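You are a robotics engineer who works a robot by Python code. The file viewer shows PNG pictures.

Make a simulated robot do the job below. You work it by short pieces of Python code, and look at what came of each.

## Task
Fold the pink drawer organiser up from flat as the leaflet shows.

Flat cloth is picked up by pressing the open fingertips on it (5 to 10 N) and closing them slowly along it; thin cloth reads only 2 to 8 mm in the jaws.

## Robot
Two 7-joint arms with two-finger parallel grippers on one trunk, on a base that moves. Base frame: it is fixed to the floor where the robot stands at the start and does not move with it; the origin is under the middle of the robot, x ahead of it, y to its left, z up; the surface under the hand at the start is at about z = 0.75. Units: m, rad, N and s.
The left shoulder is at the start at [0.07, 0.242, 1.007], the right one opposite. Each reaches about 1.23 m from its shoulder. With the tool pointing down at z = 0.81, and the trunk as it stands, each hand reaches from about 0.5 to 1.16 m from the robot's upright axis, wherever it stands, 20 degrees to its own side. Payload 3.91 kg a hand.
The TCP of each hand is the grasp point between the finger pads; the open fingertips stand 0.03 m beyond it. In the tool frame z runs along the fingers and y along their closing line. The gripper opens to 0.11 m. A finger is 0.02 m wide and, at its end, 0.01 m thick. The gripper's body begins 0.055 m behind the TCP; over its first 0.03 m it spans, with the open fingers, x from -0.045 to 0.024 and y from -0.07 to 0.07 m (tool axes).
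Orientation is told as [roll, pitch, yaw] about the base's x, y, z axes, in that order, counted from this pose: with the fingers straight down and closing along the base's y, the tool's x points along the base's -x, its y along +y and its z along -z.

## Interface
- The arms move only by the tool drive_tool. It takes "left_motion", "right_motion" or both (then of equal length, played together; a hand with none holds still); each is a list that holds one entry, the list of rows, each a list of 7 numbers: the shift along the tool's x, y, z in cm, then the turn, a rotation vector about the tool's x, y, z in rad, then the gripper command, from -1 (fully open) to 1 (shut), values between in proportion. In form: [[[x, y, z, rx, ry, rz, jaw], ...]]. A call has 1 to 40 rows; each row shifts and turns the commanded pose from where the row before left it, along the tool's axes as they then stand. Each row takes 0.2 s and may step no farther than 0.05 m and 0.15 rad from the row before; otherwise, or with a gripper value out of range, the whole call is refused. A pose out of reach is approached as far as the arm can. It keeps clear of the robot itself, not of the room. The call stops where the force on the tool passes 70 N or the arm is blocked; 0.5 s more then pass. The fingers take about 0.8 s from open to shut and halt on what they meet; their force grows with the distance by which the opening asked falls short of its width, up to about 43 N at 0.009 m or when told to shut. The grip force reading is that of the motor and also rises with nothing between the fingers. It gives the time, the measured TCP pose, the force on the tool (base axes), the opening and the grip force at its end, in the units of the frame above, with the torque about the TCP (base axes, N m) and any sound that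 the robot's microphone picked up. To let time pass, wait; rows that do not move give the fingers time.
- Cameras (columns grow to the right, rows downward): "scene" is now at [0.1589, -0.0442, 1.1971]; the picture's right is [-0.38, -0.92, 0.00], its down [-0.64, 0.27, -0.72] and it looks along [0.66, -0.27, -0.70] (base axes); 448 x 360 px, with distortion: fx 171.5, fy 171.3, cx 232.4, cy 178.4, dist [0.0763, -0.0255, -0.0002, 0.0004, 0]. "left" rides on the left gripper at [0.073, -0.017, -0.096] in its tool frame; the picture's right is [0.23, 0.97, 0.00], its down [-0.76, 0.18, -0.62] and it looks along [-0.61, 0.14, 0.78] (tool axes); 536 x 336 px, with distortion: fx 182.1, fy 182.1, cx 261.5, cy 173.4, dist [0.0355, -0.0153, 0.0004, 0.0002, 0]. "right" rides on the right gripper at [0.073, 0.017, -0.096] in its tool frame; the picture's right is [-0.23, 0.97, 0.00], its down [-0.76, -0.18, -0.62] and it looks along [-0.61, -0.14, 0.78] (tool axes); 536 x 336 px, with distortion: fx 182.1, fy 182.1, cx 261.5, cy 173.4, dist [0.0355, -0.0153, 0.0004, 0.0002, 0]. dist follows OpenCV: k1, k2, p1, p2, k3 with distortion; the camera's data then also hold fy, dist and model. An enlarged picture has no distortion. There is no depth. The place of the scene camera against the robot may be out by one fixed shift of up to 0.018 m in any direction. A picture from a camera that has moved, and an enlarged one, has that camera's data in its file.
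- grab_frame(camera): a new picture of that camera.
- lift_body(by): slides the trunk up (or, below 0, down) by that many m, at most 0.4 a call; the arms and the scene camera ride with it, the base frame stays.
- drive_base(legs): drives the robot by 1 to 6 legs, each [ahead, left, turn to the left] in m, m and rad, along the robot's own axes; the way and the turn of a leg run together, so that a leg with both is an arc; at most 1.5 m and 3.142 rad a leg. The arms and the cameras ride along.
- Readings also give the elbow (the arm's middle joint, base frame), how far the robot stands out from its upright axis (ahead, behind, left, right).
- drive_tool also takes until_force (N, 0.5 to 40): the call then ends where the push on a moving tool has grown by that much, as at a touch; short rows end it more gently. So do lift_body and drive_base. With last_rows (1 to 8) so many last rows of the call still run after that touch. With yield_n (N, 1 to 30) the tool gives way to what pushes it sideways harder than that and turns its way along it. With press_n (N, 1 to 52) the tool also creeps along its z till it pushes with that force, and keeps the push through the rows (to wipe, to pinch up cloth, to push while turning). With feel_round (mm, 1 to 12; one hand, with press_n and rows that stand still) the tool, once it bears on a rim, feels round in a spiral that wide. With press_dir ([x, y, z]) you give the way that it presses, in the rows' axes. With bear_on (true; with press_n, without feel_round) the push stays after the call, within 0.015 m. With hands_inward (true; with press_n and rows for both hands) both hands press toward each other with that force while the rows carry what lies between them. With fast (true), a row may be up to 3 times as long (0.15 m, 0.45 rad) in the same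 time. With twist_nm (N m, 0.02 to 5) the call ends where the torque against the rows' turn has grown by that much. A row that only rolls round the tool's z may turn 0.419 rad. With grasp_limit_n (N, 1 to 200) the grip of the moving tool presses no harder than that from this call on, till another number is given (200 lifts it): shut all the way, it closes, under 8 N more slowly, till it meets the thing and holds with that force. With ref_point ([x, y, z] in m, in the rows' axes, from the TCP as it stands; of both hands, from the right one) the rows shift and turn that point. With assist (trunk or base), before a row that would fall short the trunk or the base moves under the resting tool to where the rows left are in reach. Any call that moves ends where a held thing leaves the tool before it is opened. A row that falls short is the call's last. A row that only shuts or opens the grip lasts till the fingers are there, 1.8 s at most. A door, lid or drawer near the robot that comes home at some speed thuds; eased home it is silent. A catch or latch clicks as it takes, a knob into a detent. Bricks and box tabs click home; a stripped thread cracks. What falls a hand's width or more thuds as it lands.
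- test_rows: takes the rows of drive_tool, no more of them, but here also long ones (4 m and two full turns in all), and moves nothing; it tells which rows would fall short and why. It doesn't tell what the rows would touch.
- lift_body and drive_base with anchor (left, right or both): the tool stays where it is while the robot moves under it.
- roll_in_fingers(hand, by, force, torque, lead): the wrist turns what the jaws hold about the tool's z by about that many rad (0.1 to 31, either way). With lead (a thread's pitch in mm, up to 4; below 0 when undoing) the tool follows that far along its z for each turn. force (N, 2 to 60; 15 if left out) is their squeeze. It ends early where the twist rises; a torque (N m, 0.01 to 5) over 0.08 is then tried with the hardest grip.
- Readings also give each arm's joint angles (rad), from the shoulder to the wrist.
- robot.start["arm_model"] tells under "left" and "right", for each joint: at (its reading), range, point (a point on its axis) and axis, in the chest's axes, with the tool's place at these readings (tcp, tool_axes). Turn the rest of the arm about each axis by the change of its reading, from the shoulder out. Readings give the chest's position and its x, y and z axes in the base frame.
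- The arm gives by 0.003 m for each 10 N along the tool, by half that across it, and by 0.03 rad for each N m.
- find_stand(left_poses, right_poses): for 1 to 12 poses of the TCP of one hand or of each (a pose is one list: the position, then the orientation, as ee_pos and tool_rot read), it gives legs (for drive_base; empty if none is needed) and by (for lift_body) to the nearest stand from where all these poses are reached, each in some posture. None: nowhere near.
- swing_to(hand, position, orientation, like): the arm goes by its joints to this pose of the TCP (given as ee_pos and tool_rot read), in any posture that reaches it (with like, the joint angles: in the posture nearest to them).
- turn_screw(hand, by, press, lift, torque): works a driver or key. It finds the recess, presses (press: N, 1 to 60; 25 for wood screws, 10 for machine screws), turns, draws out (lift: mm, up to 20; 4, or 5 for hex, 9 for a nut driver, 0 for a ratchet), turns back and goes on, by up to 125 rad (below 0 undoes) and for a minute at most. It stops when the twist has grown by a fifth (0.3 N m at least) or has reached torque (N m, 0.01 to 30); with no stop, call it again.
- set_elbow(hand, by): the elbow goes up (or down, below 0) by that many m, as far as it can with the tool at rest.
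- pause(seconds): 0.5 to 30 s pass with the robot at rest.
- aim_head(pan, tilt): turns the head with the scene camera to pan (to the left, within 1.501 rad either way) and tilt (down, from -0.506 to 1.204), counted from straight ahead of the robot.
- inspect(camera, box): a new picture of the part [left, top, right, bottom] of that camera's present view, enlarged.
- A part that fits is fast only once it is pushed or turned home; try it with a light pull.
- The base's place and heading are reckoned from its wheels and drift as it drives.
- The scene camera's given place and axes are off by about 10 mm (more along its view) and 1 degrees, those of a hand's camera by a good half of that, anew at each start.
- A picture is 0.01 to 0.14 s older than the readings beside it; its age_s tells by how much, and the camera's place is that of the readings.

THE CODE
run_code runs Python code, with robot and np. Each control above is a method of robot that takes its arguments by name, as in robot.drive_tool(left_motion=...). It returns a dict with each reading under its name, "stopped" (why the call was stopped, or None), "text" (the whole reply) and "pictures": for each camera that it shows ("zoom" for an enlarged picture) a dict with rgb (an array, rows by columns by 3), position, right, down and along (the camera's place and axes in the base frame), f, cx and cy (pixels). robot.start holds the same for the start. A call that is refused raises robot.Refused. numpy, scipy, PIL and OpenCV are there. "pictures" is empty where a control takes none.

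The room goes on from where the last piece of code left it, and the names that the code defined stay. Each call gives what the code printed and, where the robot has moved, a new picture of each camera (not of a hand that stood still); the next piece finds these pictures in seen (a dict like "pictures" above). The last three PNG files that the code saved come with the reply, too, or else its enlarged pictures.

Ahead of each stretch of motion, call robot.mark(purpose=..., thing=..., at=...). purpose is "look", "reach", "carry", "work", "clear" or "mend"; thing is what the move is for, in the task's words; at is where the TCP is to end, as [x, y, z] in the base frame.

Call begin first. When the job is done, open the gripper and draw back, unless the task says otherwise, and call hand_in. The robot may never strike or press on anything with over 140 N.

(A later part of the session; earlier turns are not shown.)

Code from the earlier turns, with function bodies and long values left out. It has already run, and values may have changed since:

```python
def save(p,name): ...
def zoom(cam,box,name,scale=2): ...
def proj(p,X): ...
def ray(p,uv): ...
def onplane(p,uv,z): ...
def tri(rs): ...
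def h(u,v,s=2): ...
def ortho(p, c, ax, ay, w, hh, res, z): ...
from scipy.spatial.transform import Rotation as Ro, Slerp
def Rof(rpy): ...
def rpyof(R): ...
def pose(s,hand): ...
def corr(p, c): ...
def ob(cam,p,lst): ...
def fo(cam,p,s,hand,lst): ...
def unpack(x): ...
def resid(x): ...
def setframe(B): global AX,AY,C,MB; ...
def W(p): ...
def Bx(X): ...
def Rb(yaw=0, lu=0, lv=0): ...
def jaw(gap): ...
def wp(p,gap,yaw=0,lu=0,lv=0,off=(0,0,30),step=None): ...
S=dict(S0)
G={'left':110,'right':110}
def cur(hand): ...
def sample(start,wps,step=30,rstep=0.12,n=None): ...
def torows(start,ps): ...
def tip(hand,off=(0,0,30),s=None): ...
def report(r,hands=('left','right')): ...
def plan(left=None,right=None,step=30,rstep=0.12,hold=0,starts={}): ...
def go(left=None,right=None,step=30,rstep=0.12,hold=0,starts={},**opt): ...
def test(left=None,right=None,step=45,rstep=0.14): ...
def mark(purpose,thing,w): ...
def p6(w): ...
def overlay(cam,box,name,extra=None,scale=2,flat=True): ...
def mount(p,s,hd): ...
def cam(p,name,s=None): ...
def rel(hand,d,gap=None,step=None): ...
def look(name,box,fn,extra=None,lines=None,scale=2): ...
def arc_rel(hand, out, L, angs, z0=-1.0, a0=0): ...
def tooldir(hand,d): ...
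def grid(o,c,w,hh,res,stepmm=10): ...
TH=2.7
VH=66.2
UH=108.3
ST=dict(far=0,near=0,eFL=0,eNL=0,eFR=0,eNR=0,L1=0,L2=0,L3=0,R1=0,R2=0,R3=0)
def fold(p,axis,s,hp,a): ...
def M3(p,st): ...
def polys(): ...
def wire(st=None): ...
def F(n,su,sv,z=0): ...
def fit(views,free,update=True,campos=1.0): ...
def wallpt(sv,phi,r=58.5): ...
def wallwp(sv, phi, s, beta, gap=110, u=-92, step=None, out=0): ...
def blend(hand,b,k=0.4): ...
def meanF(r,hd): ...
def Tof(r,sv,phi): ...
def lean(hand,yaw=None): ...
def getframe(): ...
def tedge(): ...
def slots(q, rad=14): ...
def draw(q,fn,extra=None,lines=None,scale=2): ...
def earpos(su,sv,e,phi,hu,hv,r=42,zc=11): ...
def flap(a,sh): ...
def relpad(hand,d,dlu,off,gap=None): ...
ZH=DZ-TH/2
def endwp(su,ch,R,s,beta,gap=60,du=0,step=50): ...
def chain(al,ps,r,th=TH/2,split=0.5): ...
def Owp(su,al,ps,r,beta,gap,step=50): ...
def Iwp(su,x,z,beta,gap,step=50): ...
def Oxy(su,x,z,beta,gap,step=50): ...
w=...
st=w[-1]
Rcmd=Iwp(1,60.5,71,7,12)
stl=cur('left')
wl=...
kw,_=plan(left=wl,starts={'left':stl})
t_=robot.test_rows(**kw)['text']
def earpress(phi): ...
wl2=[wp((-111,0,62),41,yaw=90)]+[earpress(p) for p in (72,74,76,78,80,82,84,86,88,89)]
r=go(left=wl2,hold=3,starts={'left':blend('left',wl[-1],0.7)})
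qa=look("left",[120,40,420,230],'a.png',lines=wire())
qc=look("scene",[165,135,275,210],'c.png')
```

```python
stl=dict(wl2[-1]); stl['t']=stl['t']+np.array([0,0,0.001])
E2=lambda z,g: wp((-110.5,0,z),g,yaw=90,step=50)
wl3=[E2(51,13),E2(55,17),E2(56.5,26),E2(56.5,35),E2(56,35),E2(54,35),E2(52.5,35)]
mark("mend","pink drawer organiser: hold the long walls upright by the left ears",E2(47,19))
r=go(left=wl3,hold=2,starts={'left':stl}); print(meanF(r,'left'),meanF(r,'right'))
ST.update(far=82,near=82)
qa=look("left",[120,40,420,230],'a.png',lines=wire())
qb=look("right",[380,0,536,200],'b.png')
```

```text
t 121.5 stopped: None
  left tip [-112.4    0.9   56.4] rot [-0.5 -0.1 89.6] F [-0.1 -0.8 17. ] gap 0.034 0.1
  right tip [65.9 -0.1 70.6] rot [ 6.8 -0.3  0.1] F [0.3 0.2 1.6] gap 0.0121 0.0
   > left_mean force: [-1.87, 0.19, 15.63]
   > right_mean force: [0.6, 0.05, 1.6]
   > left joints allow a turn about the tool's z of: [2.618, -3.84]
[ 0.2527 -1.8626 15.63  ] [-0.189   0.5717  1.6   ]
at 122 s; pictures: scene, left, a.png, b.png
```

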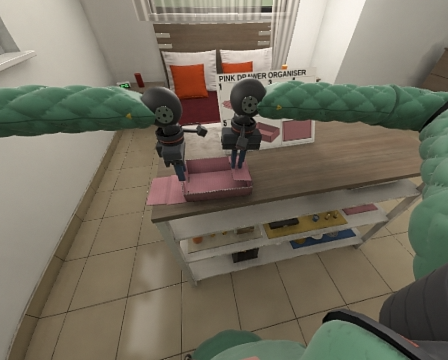

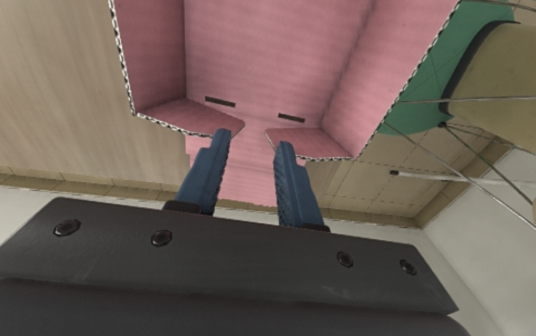

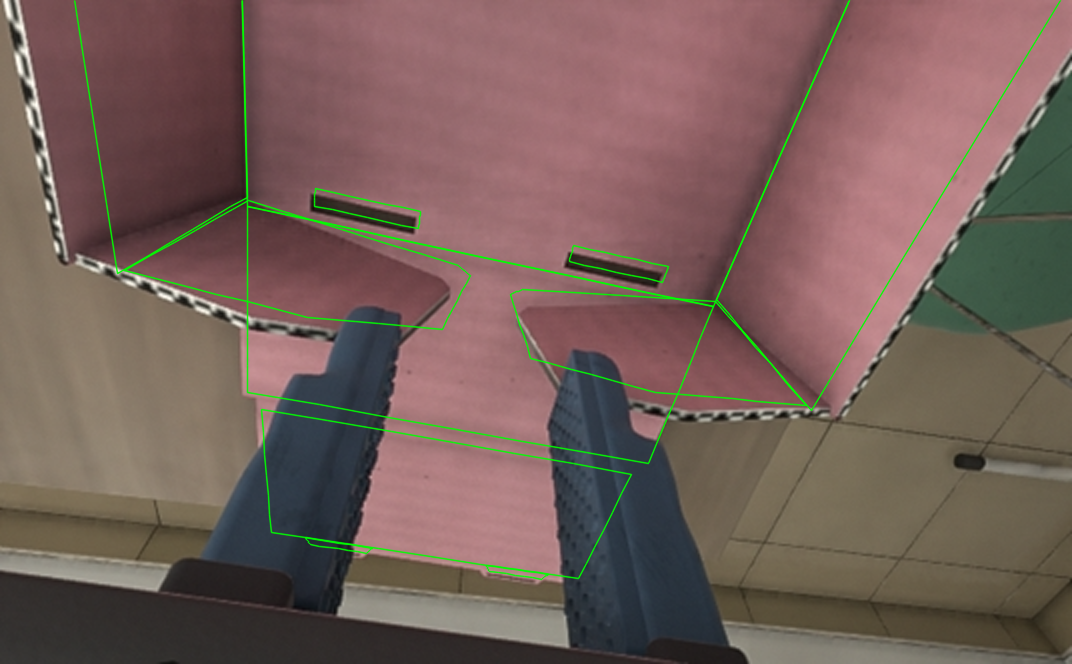

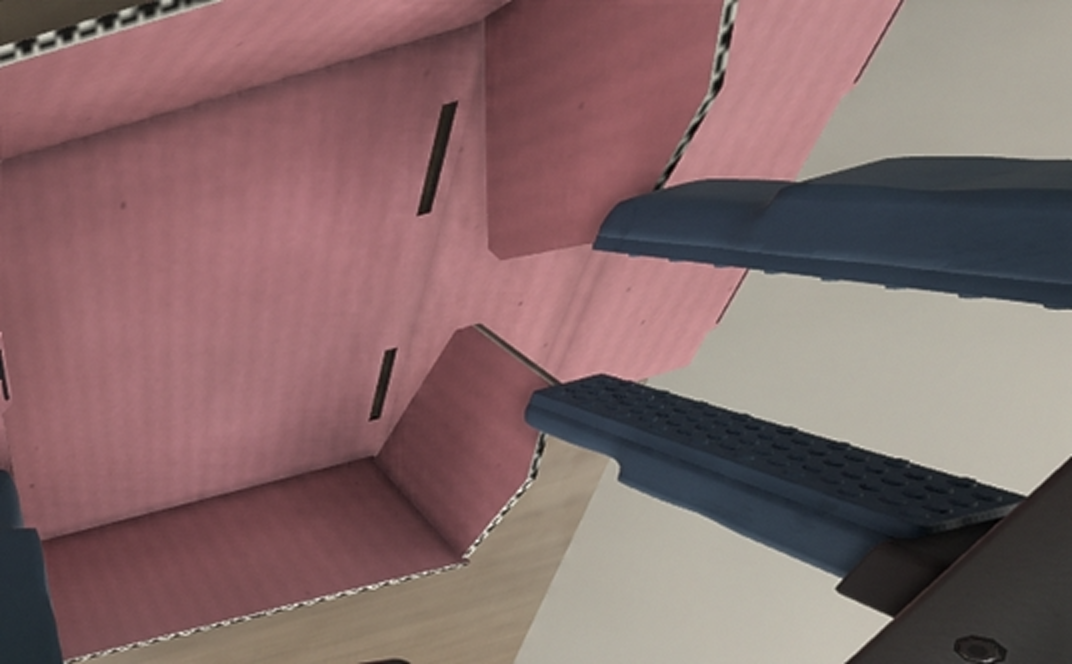

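```python
r=go(left=[E2(52.5,31),E2(52.5,27)],hold=4,starts={'left':wl3[-1]}); print(meanF(r,'left'),meanF(r,'right'),r['left_torque'])
ST.update(far=77,near=77)
qa=look("left",[120,40,420,230],'a.png',lines=wire())
qb=look("right",[440,20,536,150],'b.png')
qc=look("scene",[235,165,260,200],'c.png')
```

```text
t 122.9 stopped: None
  left tip [-112.6    0.6   54.8] rot [-0.4 -0.1 89.9] F [-0.6 -1.6  8.8] gap 0.0258 0.1
  right tip [65.8 -0.1 70.6] rot [ 6.8 -0.2  0.1] F [-0.3  0.1  1.8] gap 0.0121 0.1
   > left_mean force: [-1.5, 1.16, 11.53]
   > right_mean force: [-0.28, -0.23, 1.49]
   > left joints allow a turn about the tool's z of: [2.618, -3.84]
[-0.7769 -1.7298 11.53  ] [ 0.2891 -0.2184  1.49  ] [0.04, 0.01, -0.03]
at 123 s; pictures: scene, left, a.png, b.png, c.png
```

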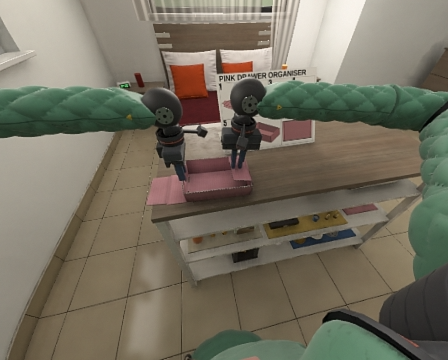

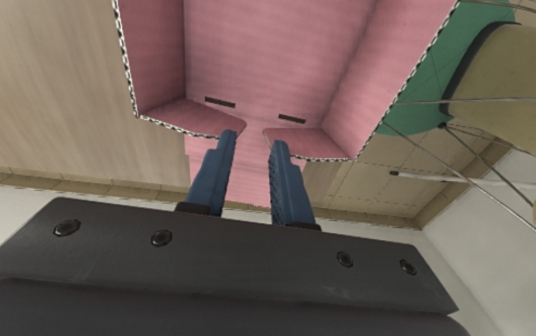

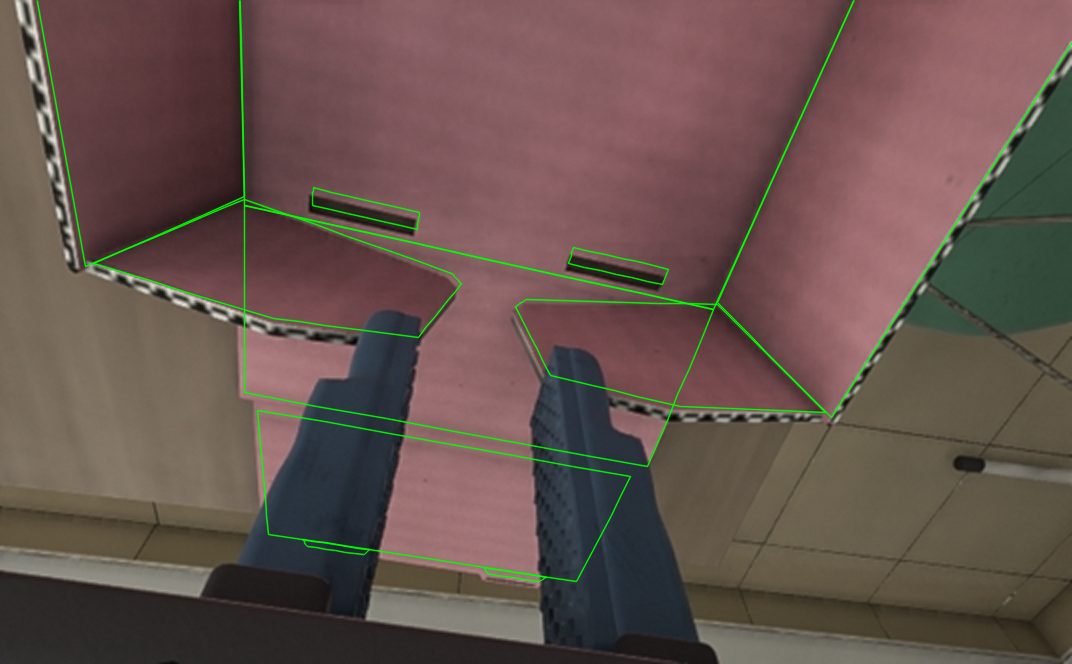

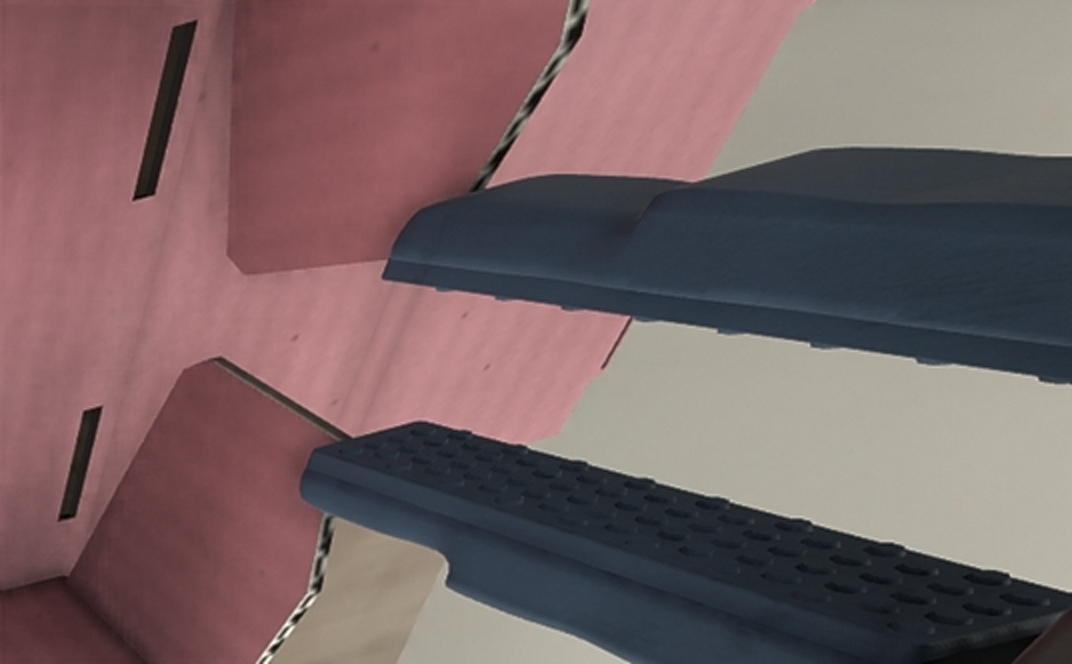

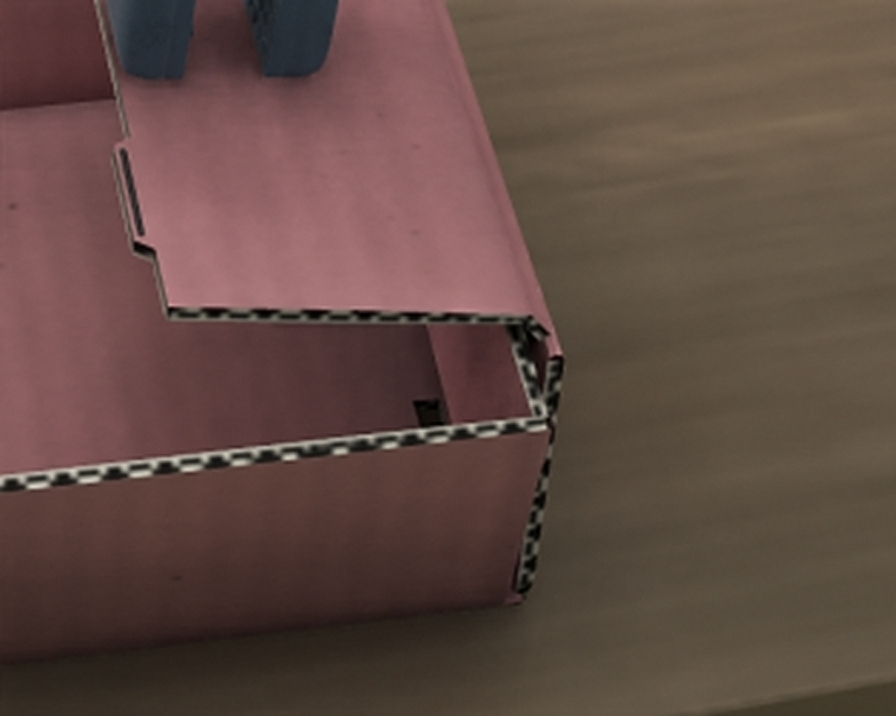

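```python
wl4=[E2(52.0,23),E2(50.6,19),E2(49.1,15),E2(47.6,11),E2(46.1,7),E2(44.6,3),E2(44.0,3)]
mark("work","pink drawer organiser: hold the long walls upright by the left ears",wl4[-1])
r=go(left=wl4,hold=4,starts={'left':E2(52.5,27)}); print(meanF(r,'left'),meanF(r,'right'),r['left_torque'])
ST.update(far=87,near=87)
qa=look("left",[120,40,420,230],'a.png',lines=wire())
qb=look("right",[100,10,400,230],'b.png')
qc=look("scene",[165,135,275,210],'c.png')
```

```text
t 125.3 stopped: None
  left tip [-111.2    1.    46.6] rot [-0.3  0.  89.7] F [-0.  -1.1 11.3] gap 0.0016 0.0
  right tip [65.8 -0.1 70.5] rot [ 6.8 -0.2  0.1] F [0.2 0.  1.7] gap 0.0121 0.0
   > left_mean force: [-0.64, 0.69, 11.28]
   > right_mean force: [0.36, 0.12, 1.36]
   > left joints allow a turn about the tool's z of: [2.618, -3.84]
[-0.5211 -0.7837 11.28  ] [-0.2009  0.3219  1.36  ] [0.05, 0.05, -0.03]
at 125 s; pictures: scene, left, a.png, b.png, c.png
```

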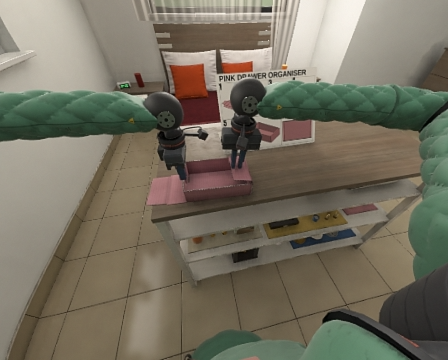

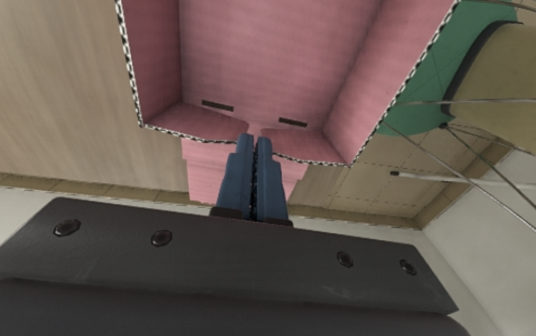

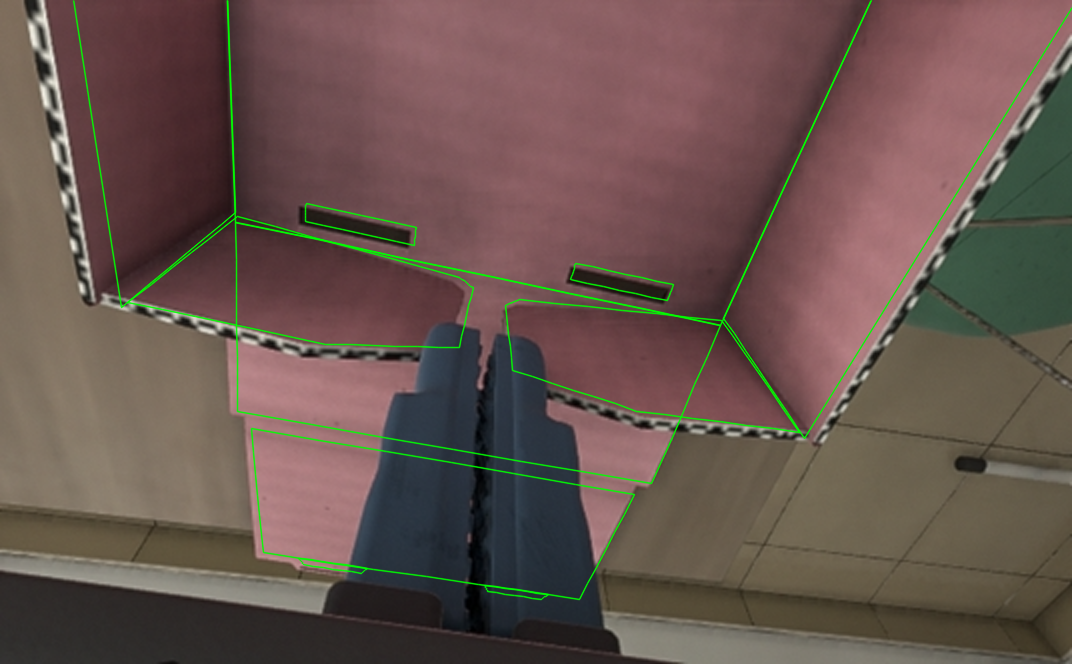

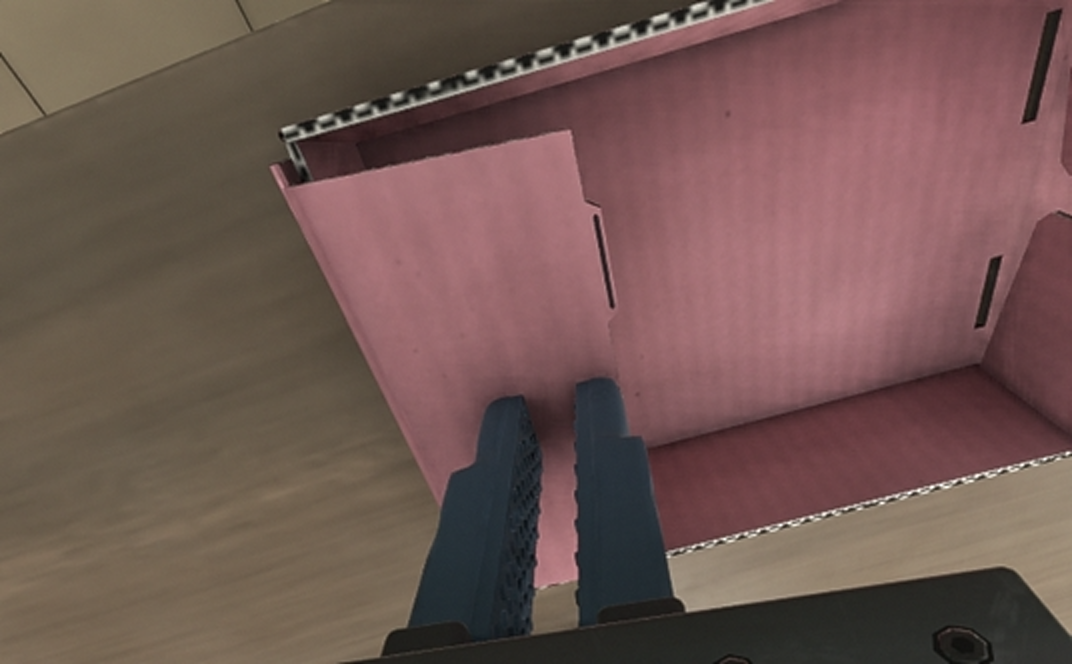

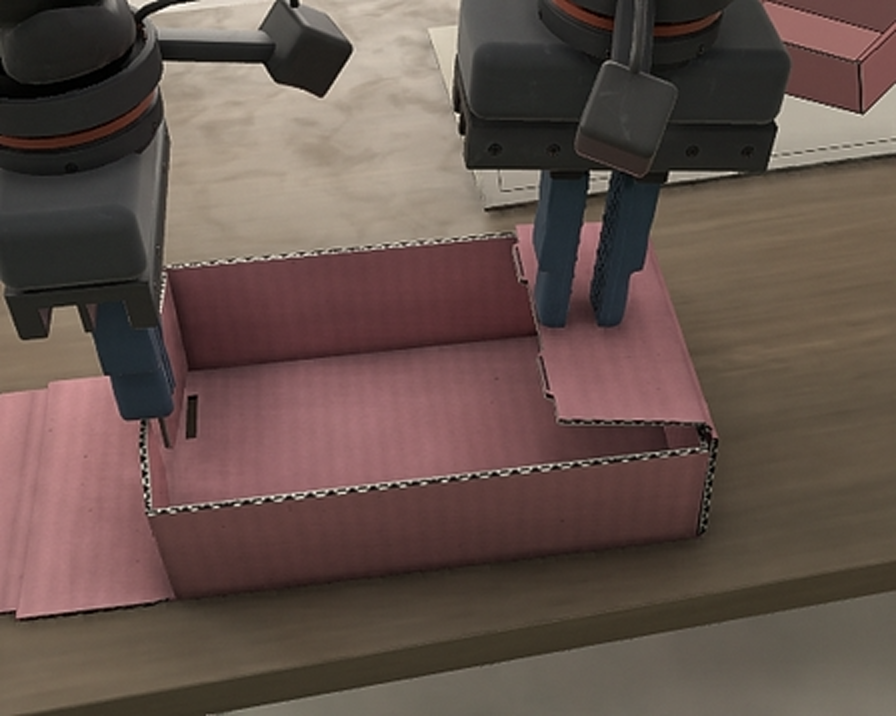

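```python
ST.update(far=84.5,near=84.5)
def Cwp(su,ps,r,beta,uo=111.0):
    p=chain(90,ps,r); ui=UH+p[0]; return Iwp(su,ui,ZH+p[1],beta,(uo-ui)/np.cos(np.radians(beta)))
w=[Iwp(1,60,71.5,4,22),Iwp(1,60,71.8,2,38),Iwp(1,60,71.8,2,54),Iwp(1,60,71,4,55),Iwp(1,60,68,10,55)]
w+=[Cwp(1,*x) for x in [(92,44,12,112.5),(102,44,11,111.5),(112,44,10,111),(122,44,9,111),(131,44,8,111),(139,44,7,111),(146,44,6,111)]]
mark("work","pink drawer organiser: fold the right inner wall down",Cwp(1,180,44,0,109.6))
r=go(right=w,hold=3,starts={'right':blend('right',Rcmd,0.6)}); print(meanF(r,'left'),meanF(r,'right'),tip('right',(0,G['right']/2,30)),G)
ST.update(R1=90,R2=73,R3=73,eFR=90,eNR=90)
qa=look("right",[100,10,400,230],'a.png')
qc=look("scene",[222,145,272,200],'c.png'); draw(qc,'b.png',lines=wire())
```

```text
t 128.4 stopped: None
  left tip [-110.8    2.3   46.3] rot [-0.3 -0.1 89.7] F [-0.8 -0.2 10.6] gap 0.0017 0.0
  right tip [93.1  1.5 21.3] rot [ 6.3 -0.1 -0.2] F [-2.7 -0.3 -0.1] gap 0.0343 0.9
   > left_mean force: [-0.22, 0.22, 10.06]
   > right_mean force: [0.63, 1.89, 1.34]
   > right joints allow a turn about the tool's z of: [4.712, -1.222]
[-0.1624 -0.2654 10.06  ] [-1.9849  0.1704  1.34  ] [75.8275  1.5876 23.24  ] {'left': 3, 'right': np.float64(34.734317137415914)}
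at 128 s; pictures: scene, right, a.png, c.png, b.png
```

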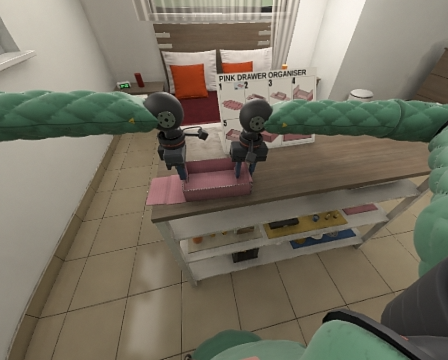

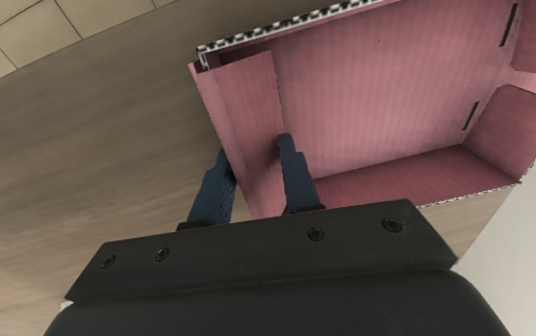

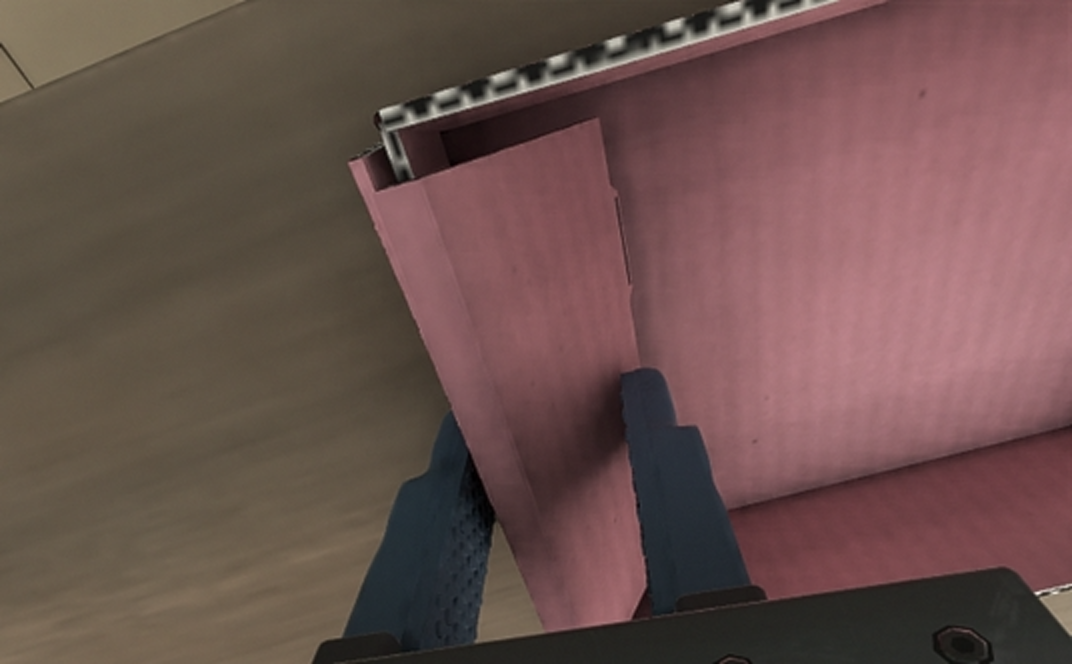

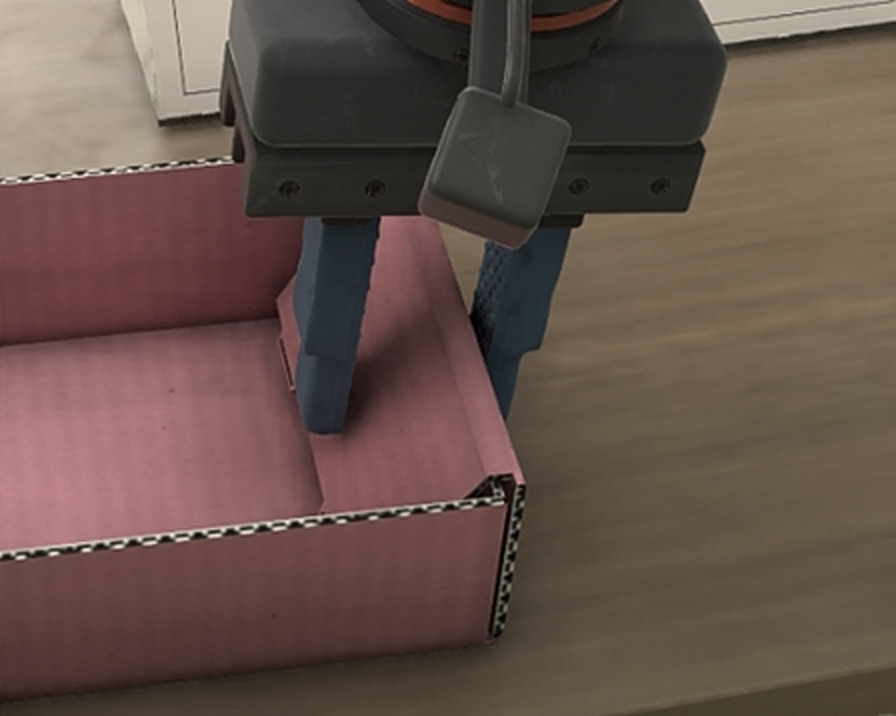

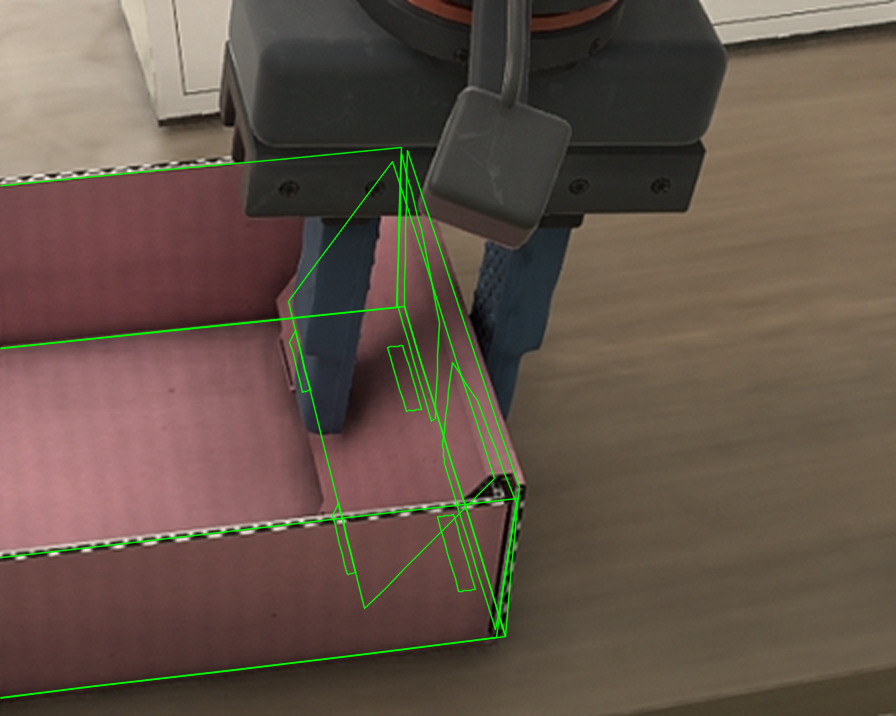

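```python
st=w[-1]
c=W((-1.3,0,0)); setframe([c[0],c[1],c[2],getframe()[3]])
w=[Cwp(1,*x) for x in [(153,44,5,110.8),(159,44.5,4,110.4),(165,45,3,110),(170,45,2,109.8),(175,45,1,109.7),(180,45,0,109.6)]]+[wp((105.0,0,13.2),5.5)]
r=go(right=w,hold=4,starts={'right':st}); print(meanF(r,'left'),meanF(r,'right'),r['right_torque'])
print([k for k in r.keys()])
ST.update(R1=90,R2=90,R3=90)
qa=look("right",[160,20,360,170],'a.png')
qc=look("scene",[222,150,272,205],'c.png'); draw(qc,'b.png',lines=wire())
```

```text
t 130.7 stopped: None
  left tip [-109.6    1.9   46.1] rot [-0.3 -0.1 89.8] F [-0.9 -0.3  8.9] gap 0.0021 0.0
  right tip [100.8   1.8  19.3] rot [2.3 0.2 0.1] F [-10.3  -0.8  16.1] gap 0.0211 42.1
   > left_mean force: [-0.36, 0.68, 9.93]
   > right_mean force: [1.16, 9.97, 16.71]
   > right joints allow a turn about the tool's z of: [4.712, -1.222]
[-0.5769 -0.5091  9.93  ] [-9.9647 -1.2046 16.71  ] [1.12, -0.18, -0.04]
['stopped', 'text', 'time_s', 'left_ee_pos', 'left_tool_rot', 'left_contact_force', 'left_mean force', 'left_torque', 'left_finger_gap', 'left_finger_force', 'left_joint angles', 'left_elbow', 'right_ee_pos', 'right_tool_rot', 'right_contact_force', 'right_mean force', 'right_torque', 'right_finger_gap', 'right_finger_force', 'right_joint angles', 'right_elbow', "right joints allow a turn about the tool's z of", 'trunk travel left (down, up)', 'robot x, y, heading', 'stands out', 'chest position', 'chest axes', 'head pan, tilt', 'pictures']
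at 131 s; pictures: scene, right, a.png, c.png, b.png
```

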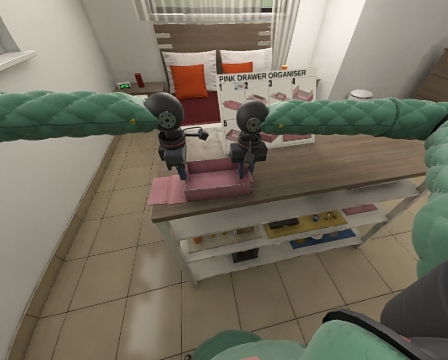

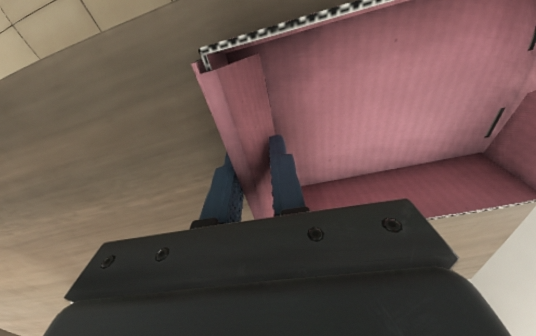

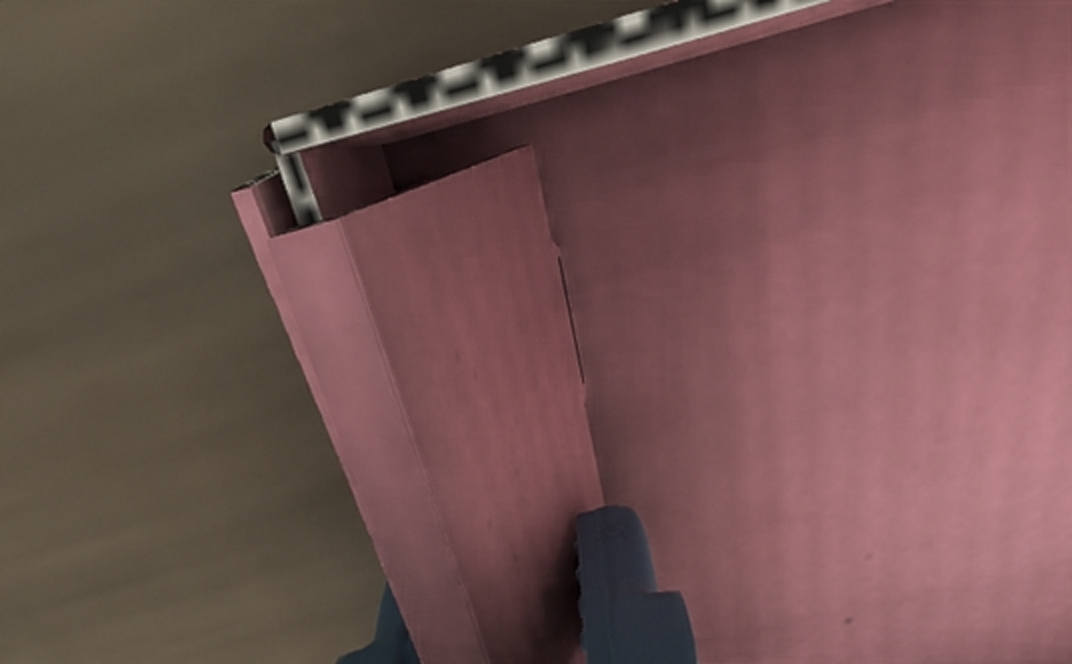

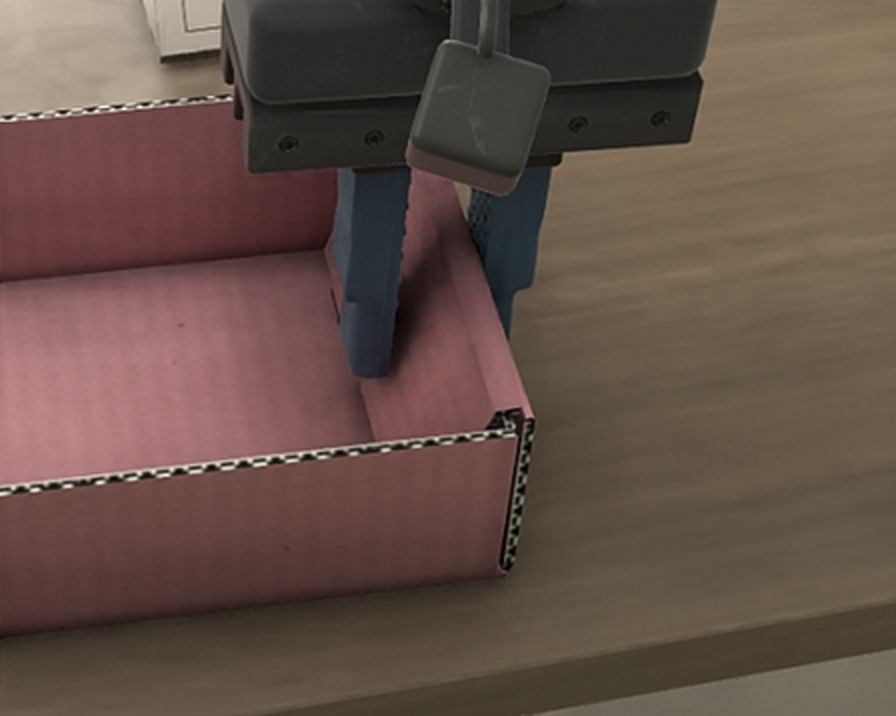

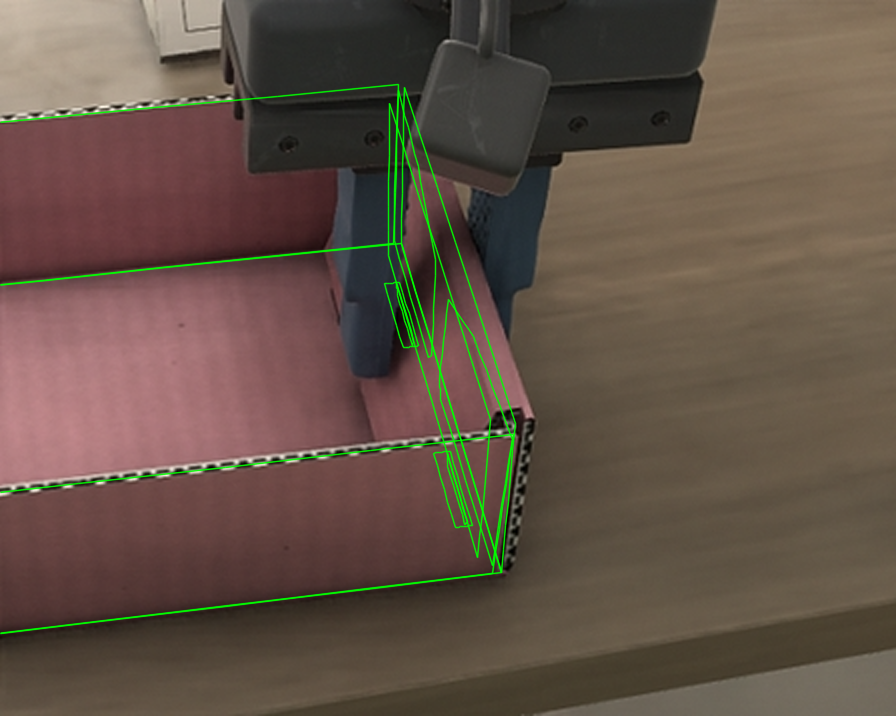

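```python
st=w[-1]
c=W((1.4,0,0)); setframe([c[0],c[1],c[2],getframe()[3]])
w=[wp((101.0,0,16.5),17,lu=0),wp((98.5,0,18.5),25,lu=-1.5),wp((98.0,0,18.5),25,lu=-3)]
mark("mend","pink drawer organiser: right inner wall's tabs into their slots",wp((105,0,15),8))
r=go(right=w,hold=3,starts={'right':st},grasp_limit_n=18); print(meanF(r,'left'),meanF(r,'right'),r['right_torque'])
print(tip('right',(0,-S['right_finger_gap']*500,30)),tip('right',(0,S['right_finger_gap']*500,30)))
qa=look("right",[160,20,360,170],'a.png',lines=wire(dict(ST,R2=80,R3=80)))
qc=look("scene",[222,150,272,205],'c.png',lines=wire(dict(ST,R2=80,R3=80)))
```

```text
t 132.4 stopped: None
  left tip [-110.5    1.5   45.7] rot [-0.3  0.  89.8] F [-1.6  0.5  9. ] gap 0.002 0.1
  right tip [97.   1.3 18.1] rot [-2.9  0.1 -0. ] F [1.6 1.4 0.4] gap 0.0251 1.8
   > left_mean force: [0.21, 0.87, 8.72]
   > right_mean force: [-0.72, -3.86, 2.74]
   > right joints allow a turn about the tool's z of: [4.712, -1.222]
[-0.895   0.0006  8.72  ] [3.9213 0.203  2.74  ] [0.07, 0.0, 0.02]
[109.5387   1.2428  18.7169] [84.4701  1.262  17.4625]
at 132 s; pictures: scene, right, a.png, c.png
```

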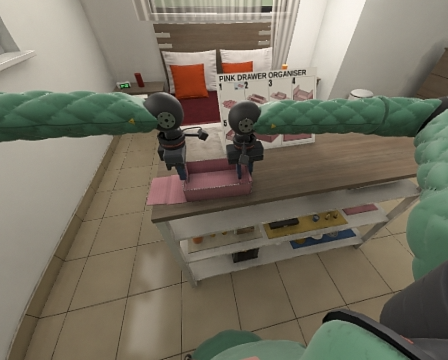

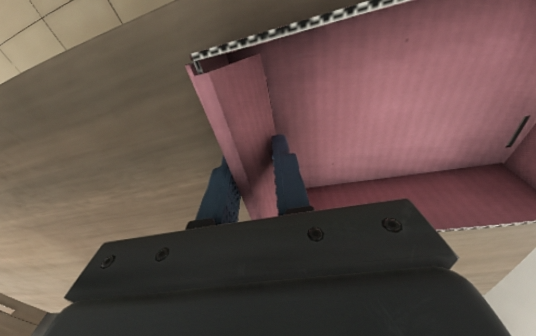

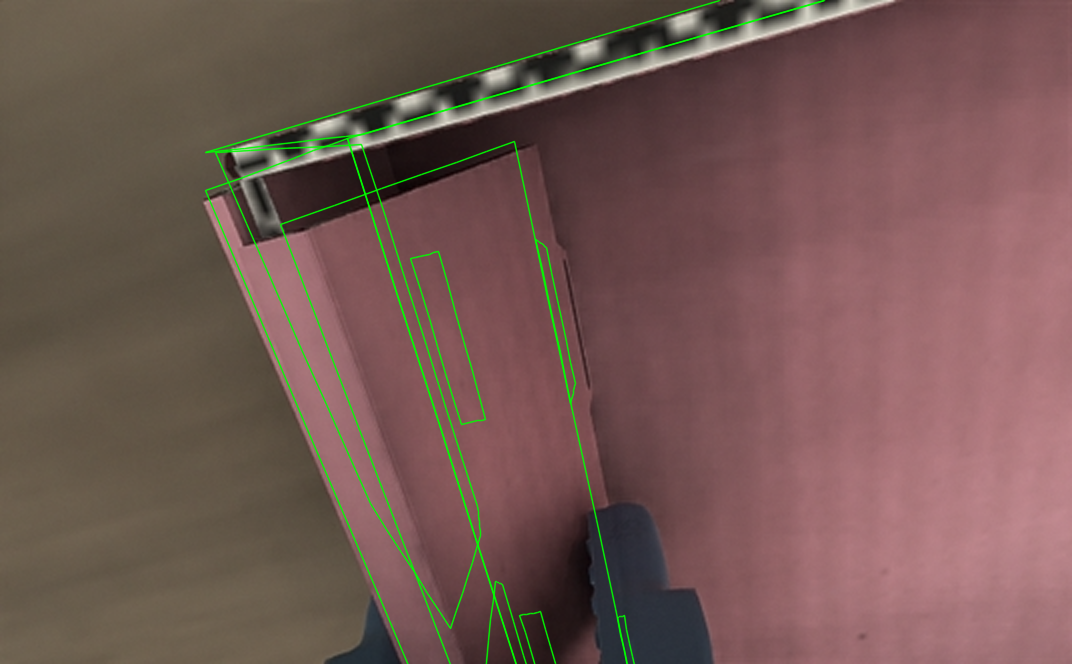

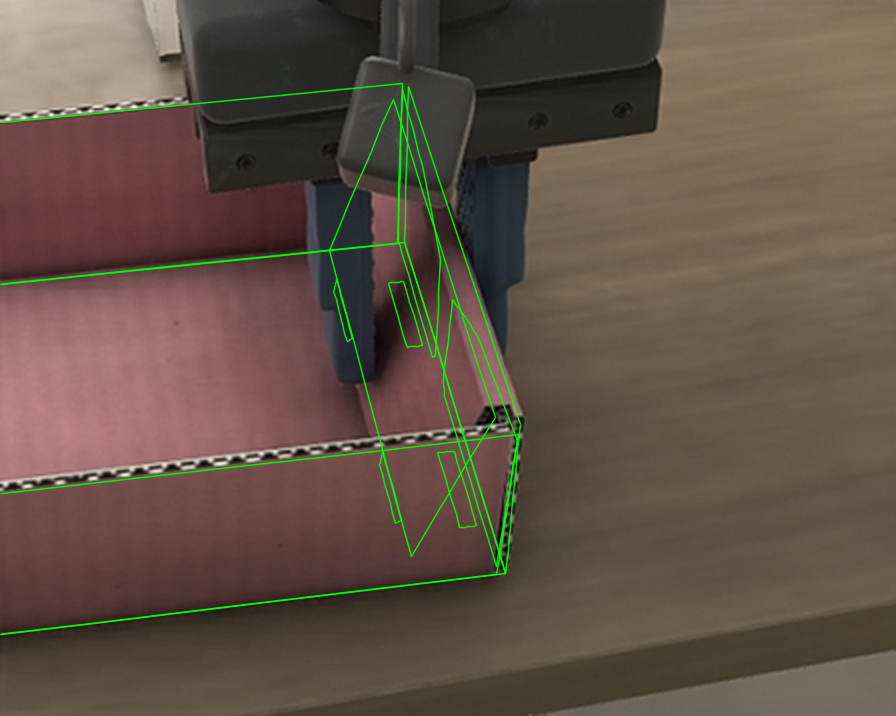

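```python
st=w[-1]
w=[wp((108.4,0,61.3),25,lu=-1.5,off=(0,-12.5,-12)),Oxy(1,108.5,19.4,0.5,22),Oxy(1,108.5,19.5,3,18.8),Oxy(1,108.5,19.5,5,15.6),Oxy(1,108.6,19.5,5.5,12.4),Oxy(1,108.6,19.5,4.5,9.2),Oxy(1,107.6,19.5,3.5,6)]
mark("work","pink drawer organiser: right inner wall's tabs into their slots",w[-1])
r=go(right=w,hold=4,starts={'right':st}); print(meanF(r,'left'),meanF(r,'right'),r['right_torque'])
print(tip('right',(0,-S['right_finger_gap']*500,30)),tip('right',(0,S['right_finger_gap']*500,30)))
qa=look("right",[160,20,360,170],'a.png')
qc=look("scene",[222,150,272,205],'c.png')
```

```text
t 135.1 stopped: None
  left tip [-109.6    1.7   44.1] rot [-0.2  0.  89.7] F [ 0.1 -1.1  8.1] gap 0.0021 0.1
  right tip [106.4  -0.1  19.4] rot [3.7 0.1 0.1] F [0.6 0.4 0.2] gap 0.0121 11.4
   > left_mean force: [-0.44, 0.66, 7.76]
   > right_mean force: [0.4, 1.24, -0.01]
   > right joints allow a turn about the tool's z of: [4.712, -1.222]
[-0.5387 -0.5822  7.76  ] [-1.2992  0.0988 -0.01  ] [-0.01, 0.03, -0.16]
[112.4611  -0.069   19.0226] [100.3867  -0.0811  19.8085]
at 135 s; pictures: scene, right, a.png, c.png
```

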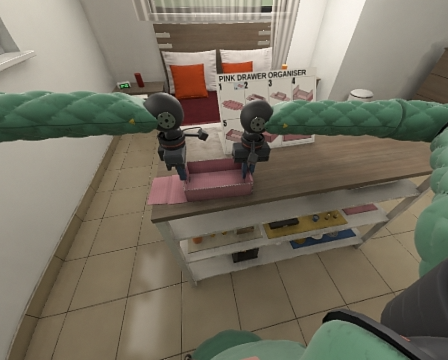

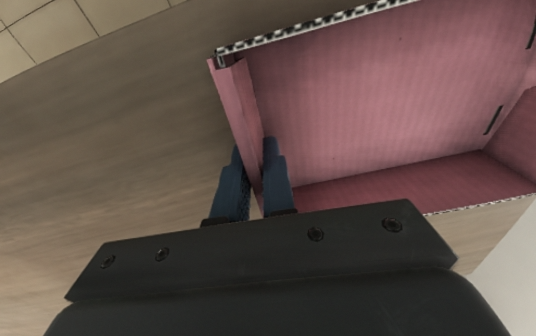

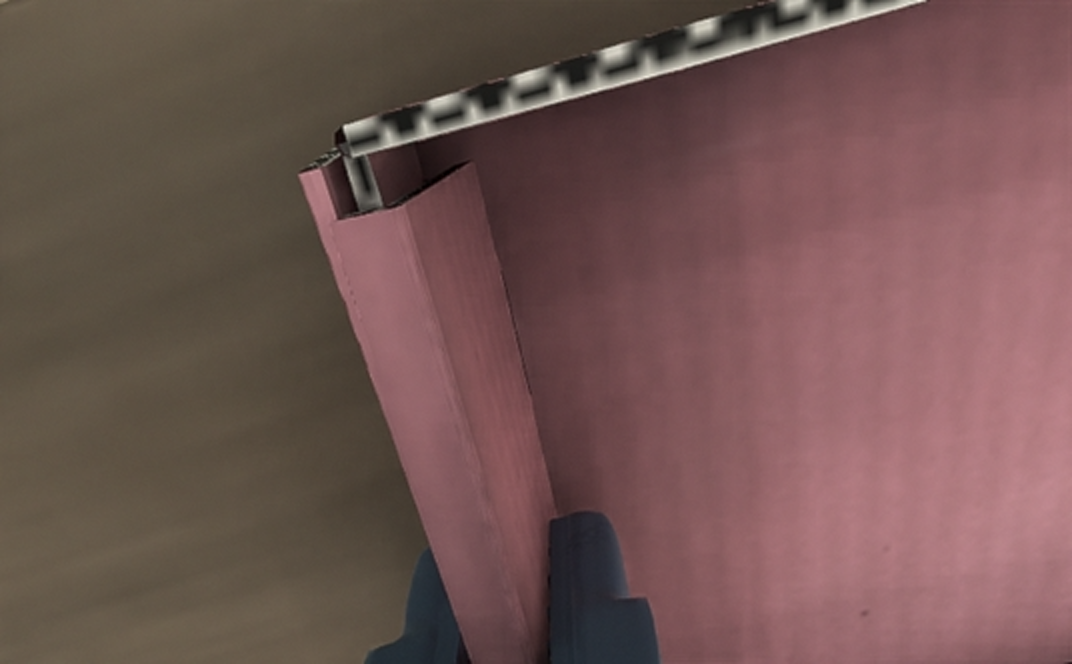

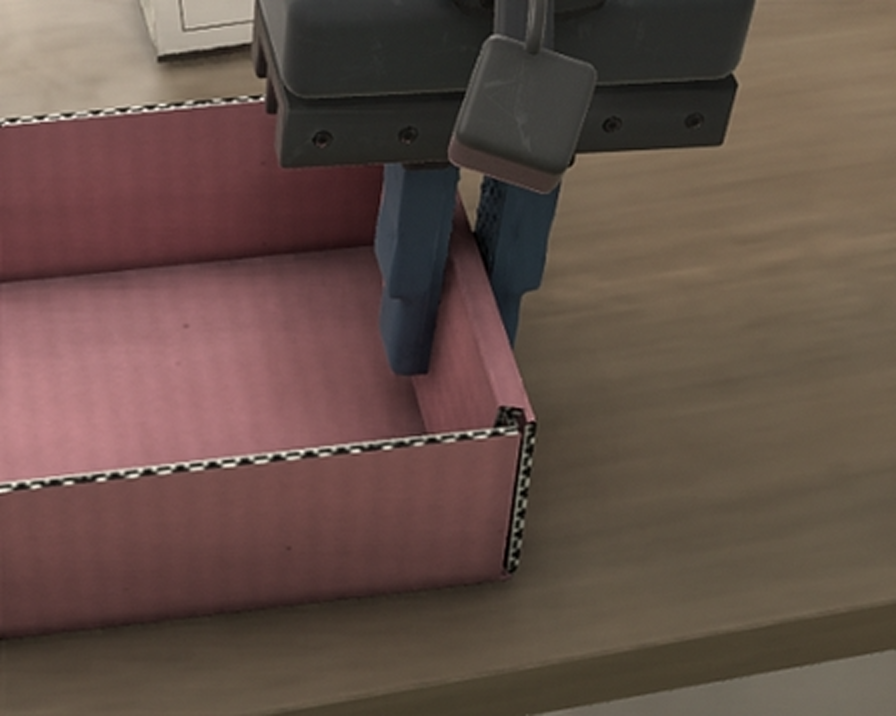

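```python
SP1=(36.6,38.8,0); SP2=(-4.8,-46.0,0)
ST.update(R1=89,R2=68,R3=108,near=87,far=87,eNR=90)
s=fit([(qa,[((229.7,-60.7,-TH),(471,161)),((167.5,-67.8,-TH),(298,174)),(F('W',1,-1),(352,155)),(SP1,(863,613))]),
(qc,[(SP1,(186,326)),((167.5,-67.8,-TH),(536,422)),(F('W',1,-1,-TH),(519,433)),((105.9,-69.5,-TH),(503,566))])],['R1','R2','R3','near'],update=False)
st_=dict(ST,**dict(zip(['R1','R2','R3','near'],s.x[3:7])))
print(M3((233,0,-TH),st_),M3((233,0,0),st_),M3((173.4,0,-1.35),st_))
def shifted(L,s,i,nfree):
    Rz=Ro.from_euler('z',s.x[2],degrees=True).as_matrix(); d=np.r_[s.x[:2],0]+s.x[3+nfree+3*i:][:3]
    return [[Rz@p+d for p in P] for P in L]
draw(qa,'a.png',lines=shifted(wire(st_),s,0,4)); draw(qc,'c.png',lines=shifted(wire(st_),s,1,4))
qb=look("right",[205,35,295,105],'b.png')
```

```text
shift [ 2.2   1.49 -0.74] {'R1': (np.float64(88.8), np.float64(0.2)), 'R2': (np.float64(46.0), np.float64(27.5)), 'R3': (np.float64(128.5), np.float64(25.1)), 'near': (np.float64(86.8), np.float64(0.2))} cam [ 0.1 -0.6  0.6 -0.1  0.6 -0. ] rms 0.9 3.1
[96.7144  0.      2.4321] [99.3962  0.      2.1194] [104.9596   0.      61.4745]
at 135 s; pictures: a.png, c.png, b.png
```

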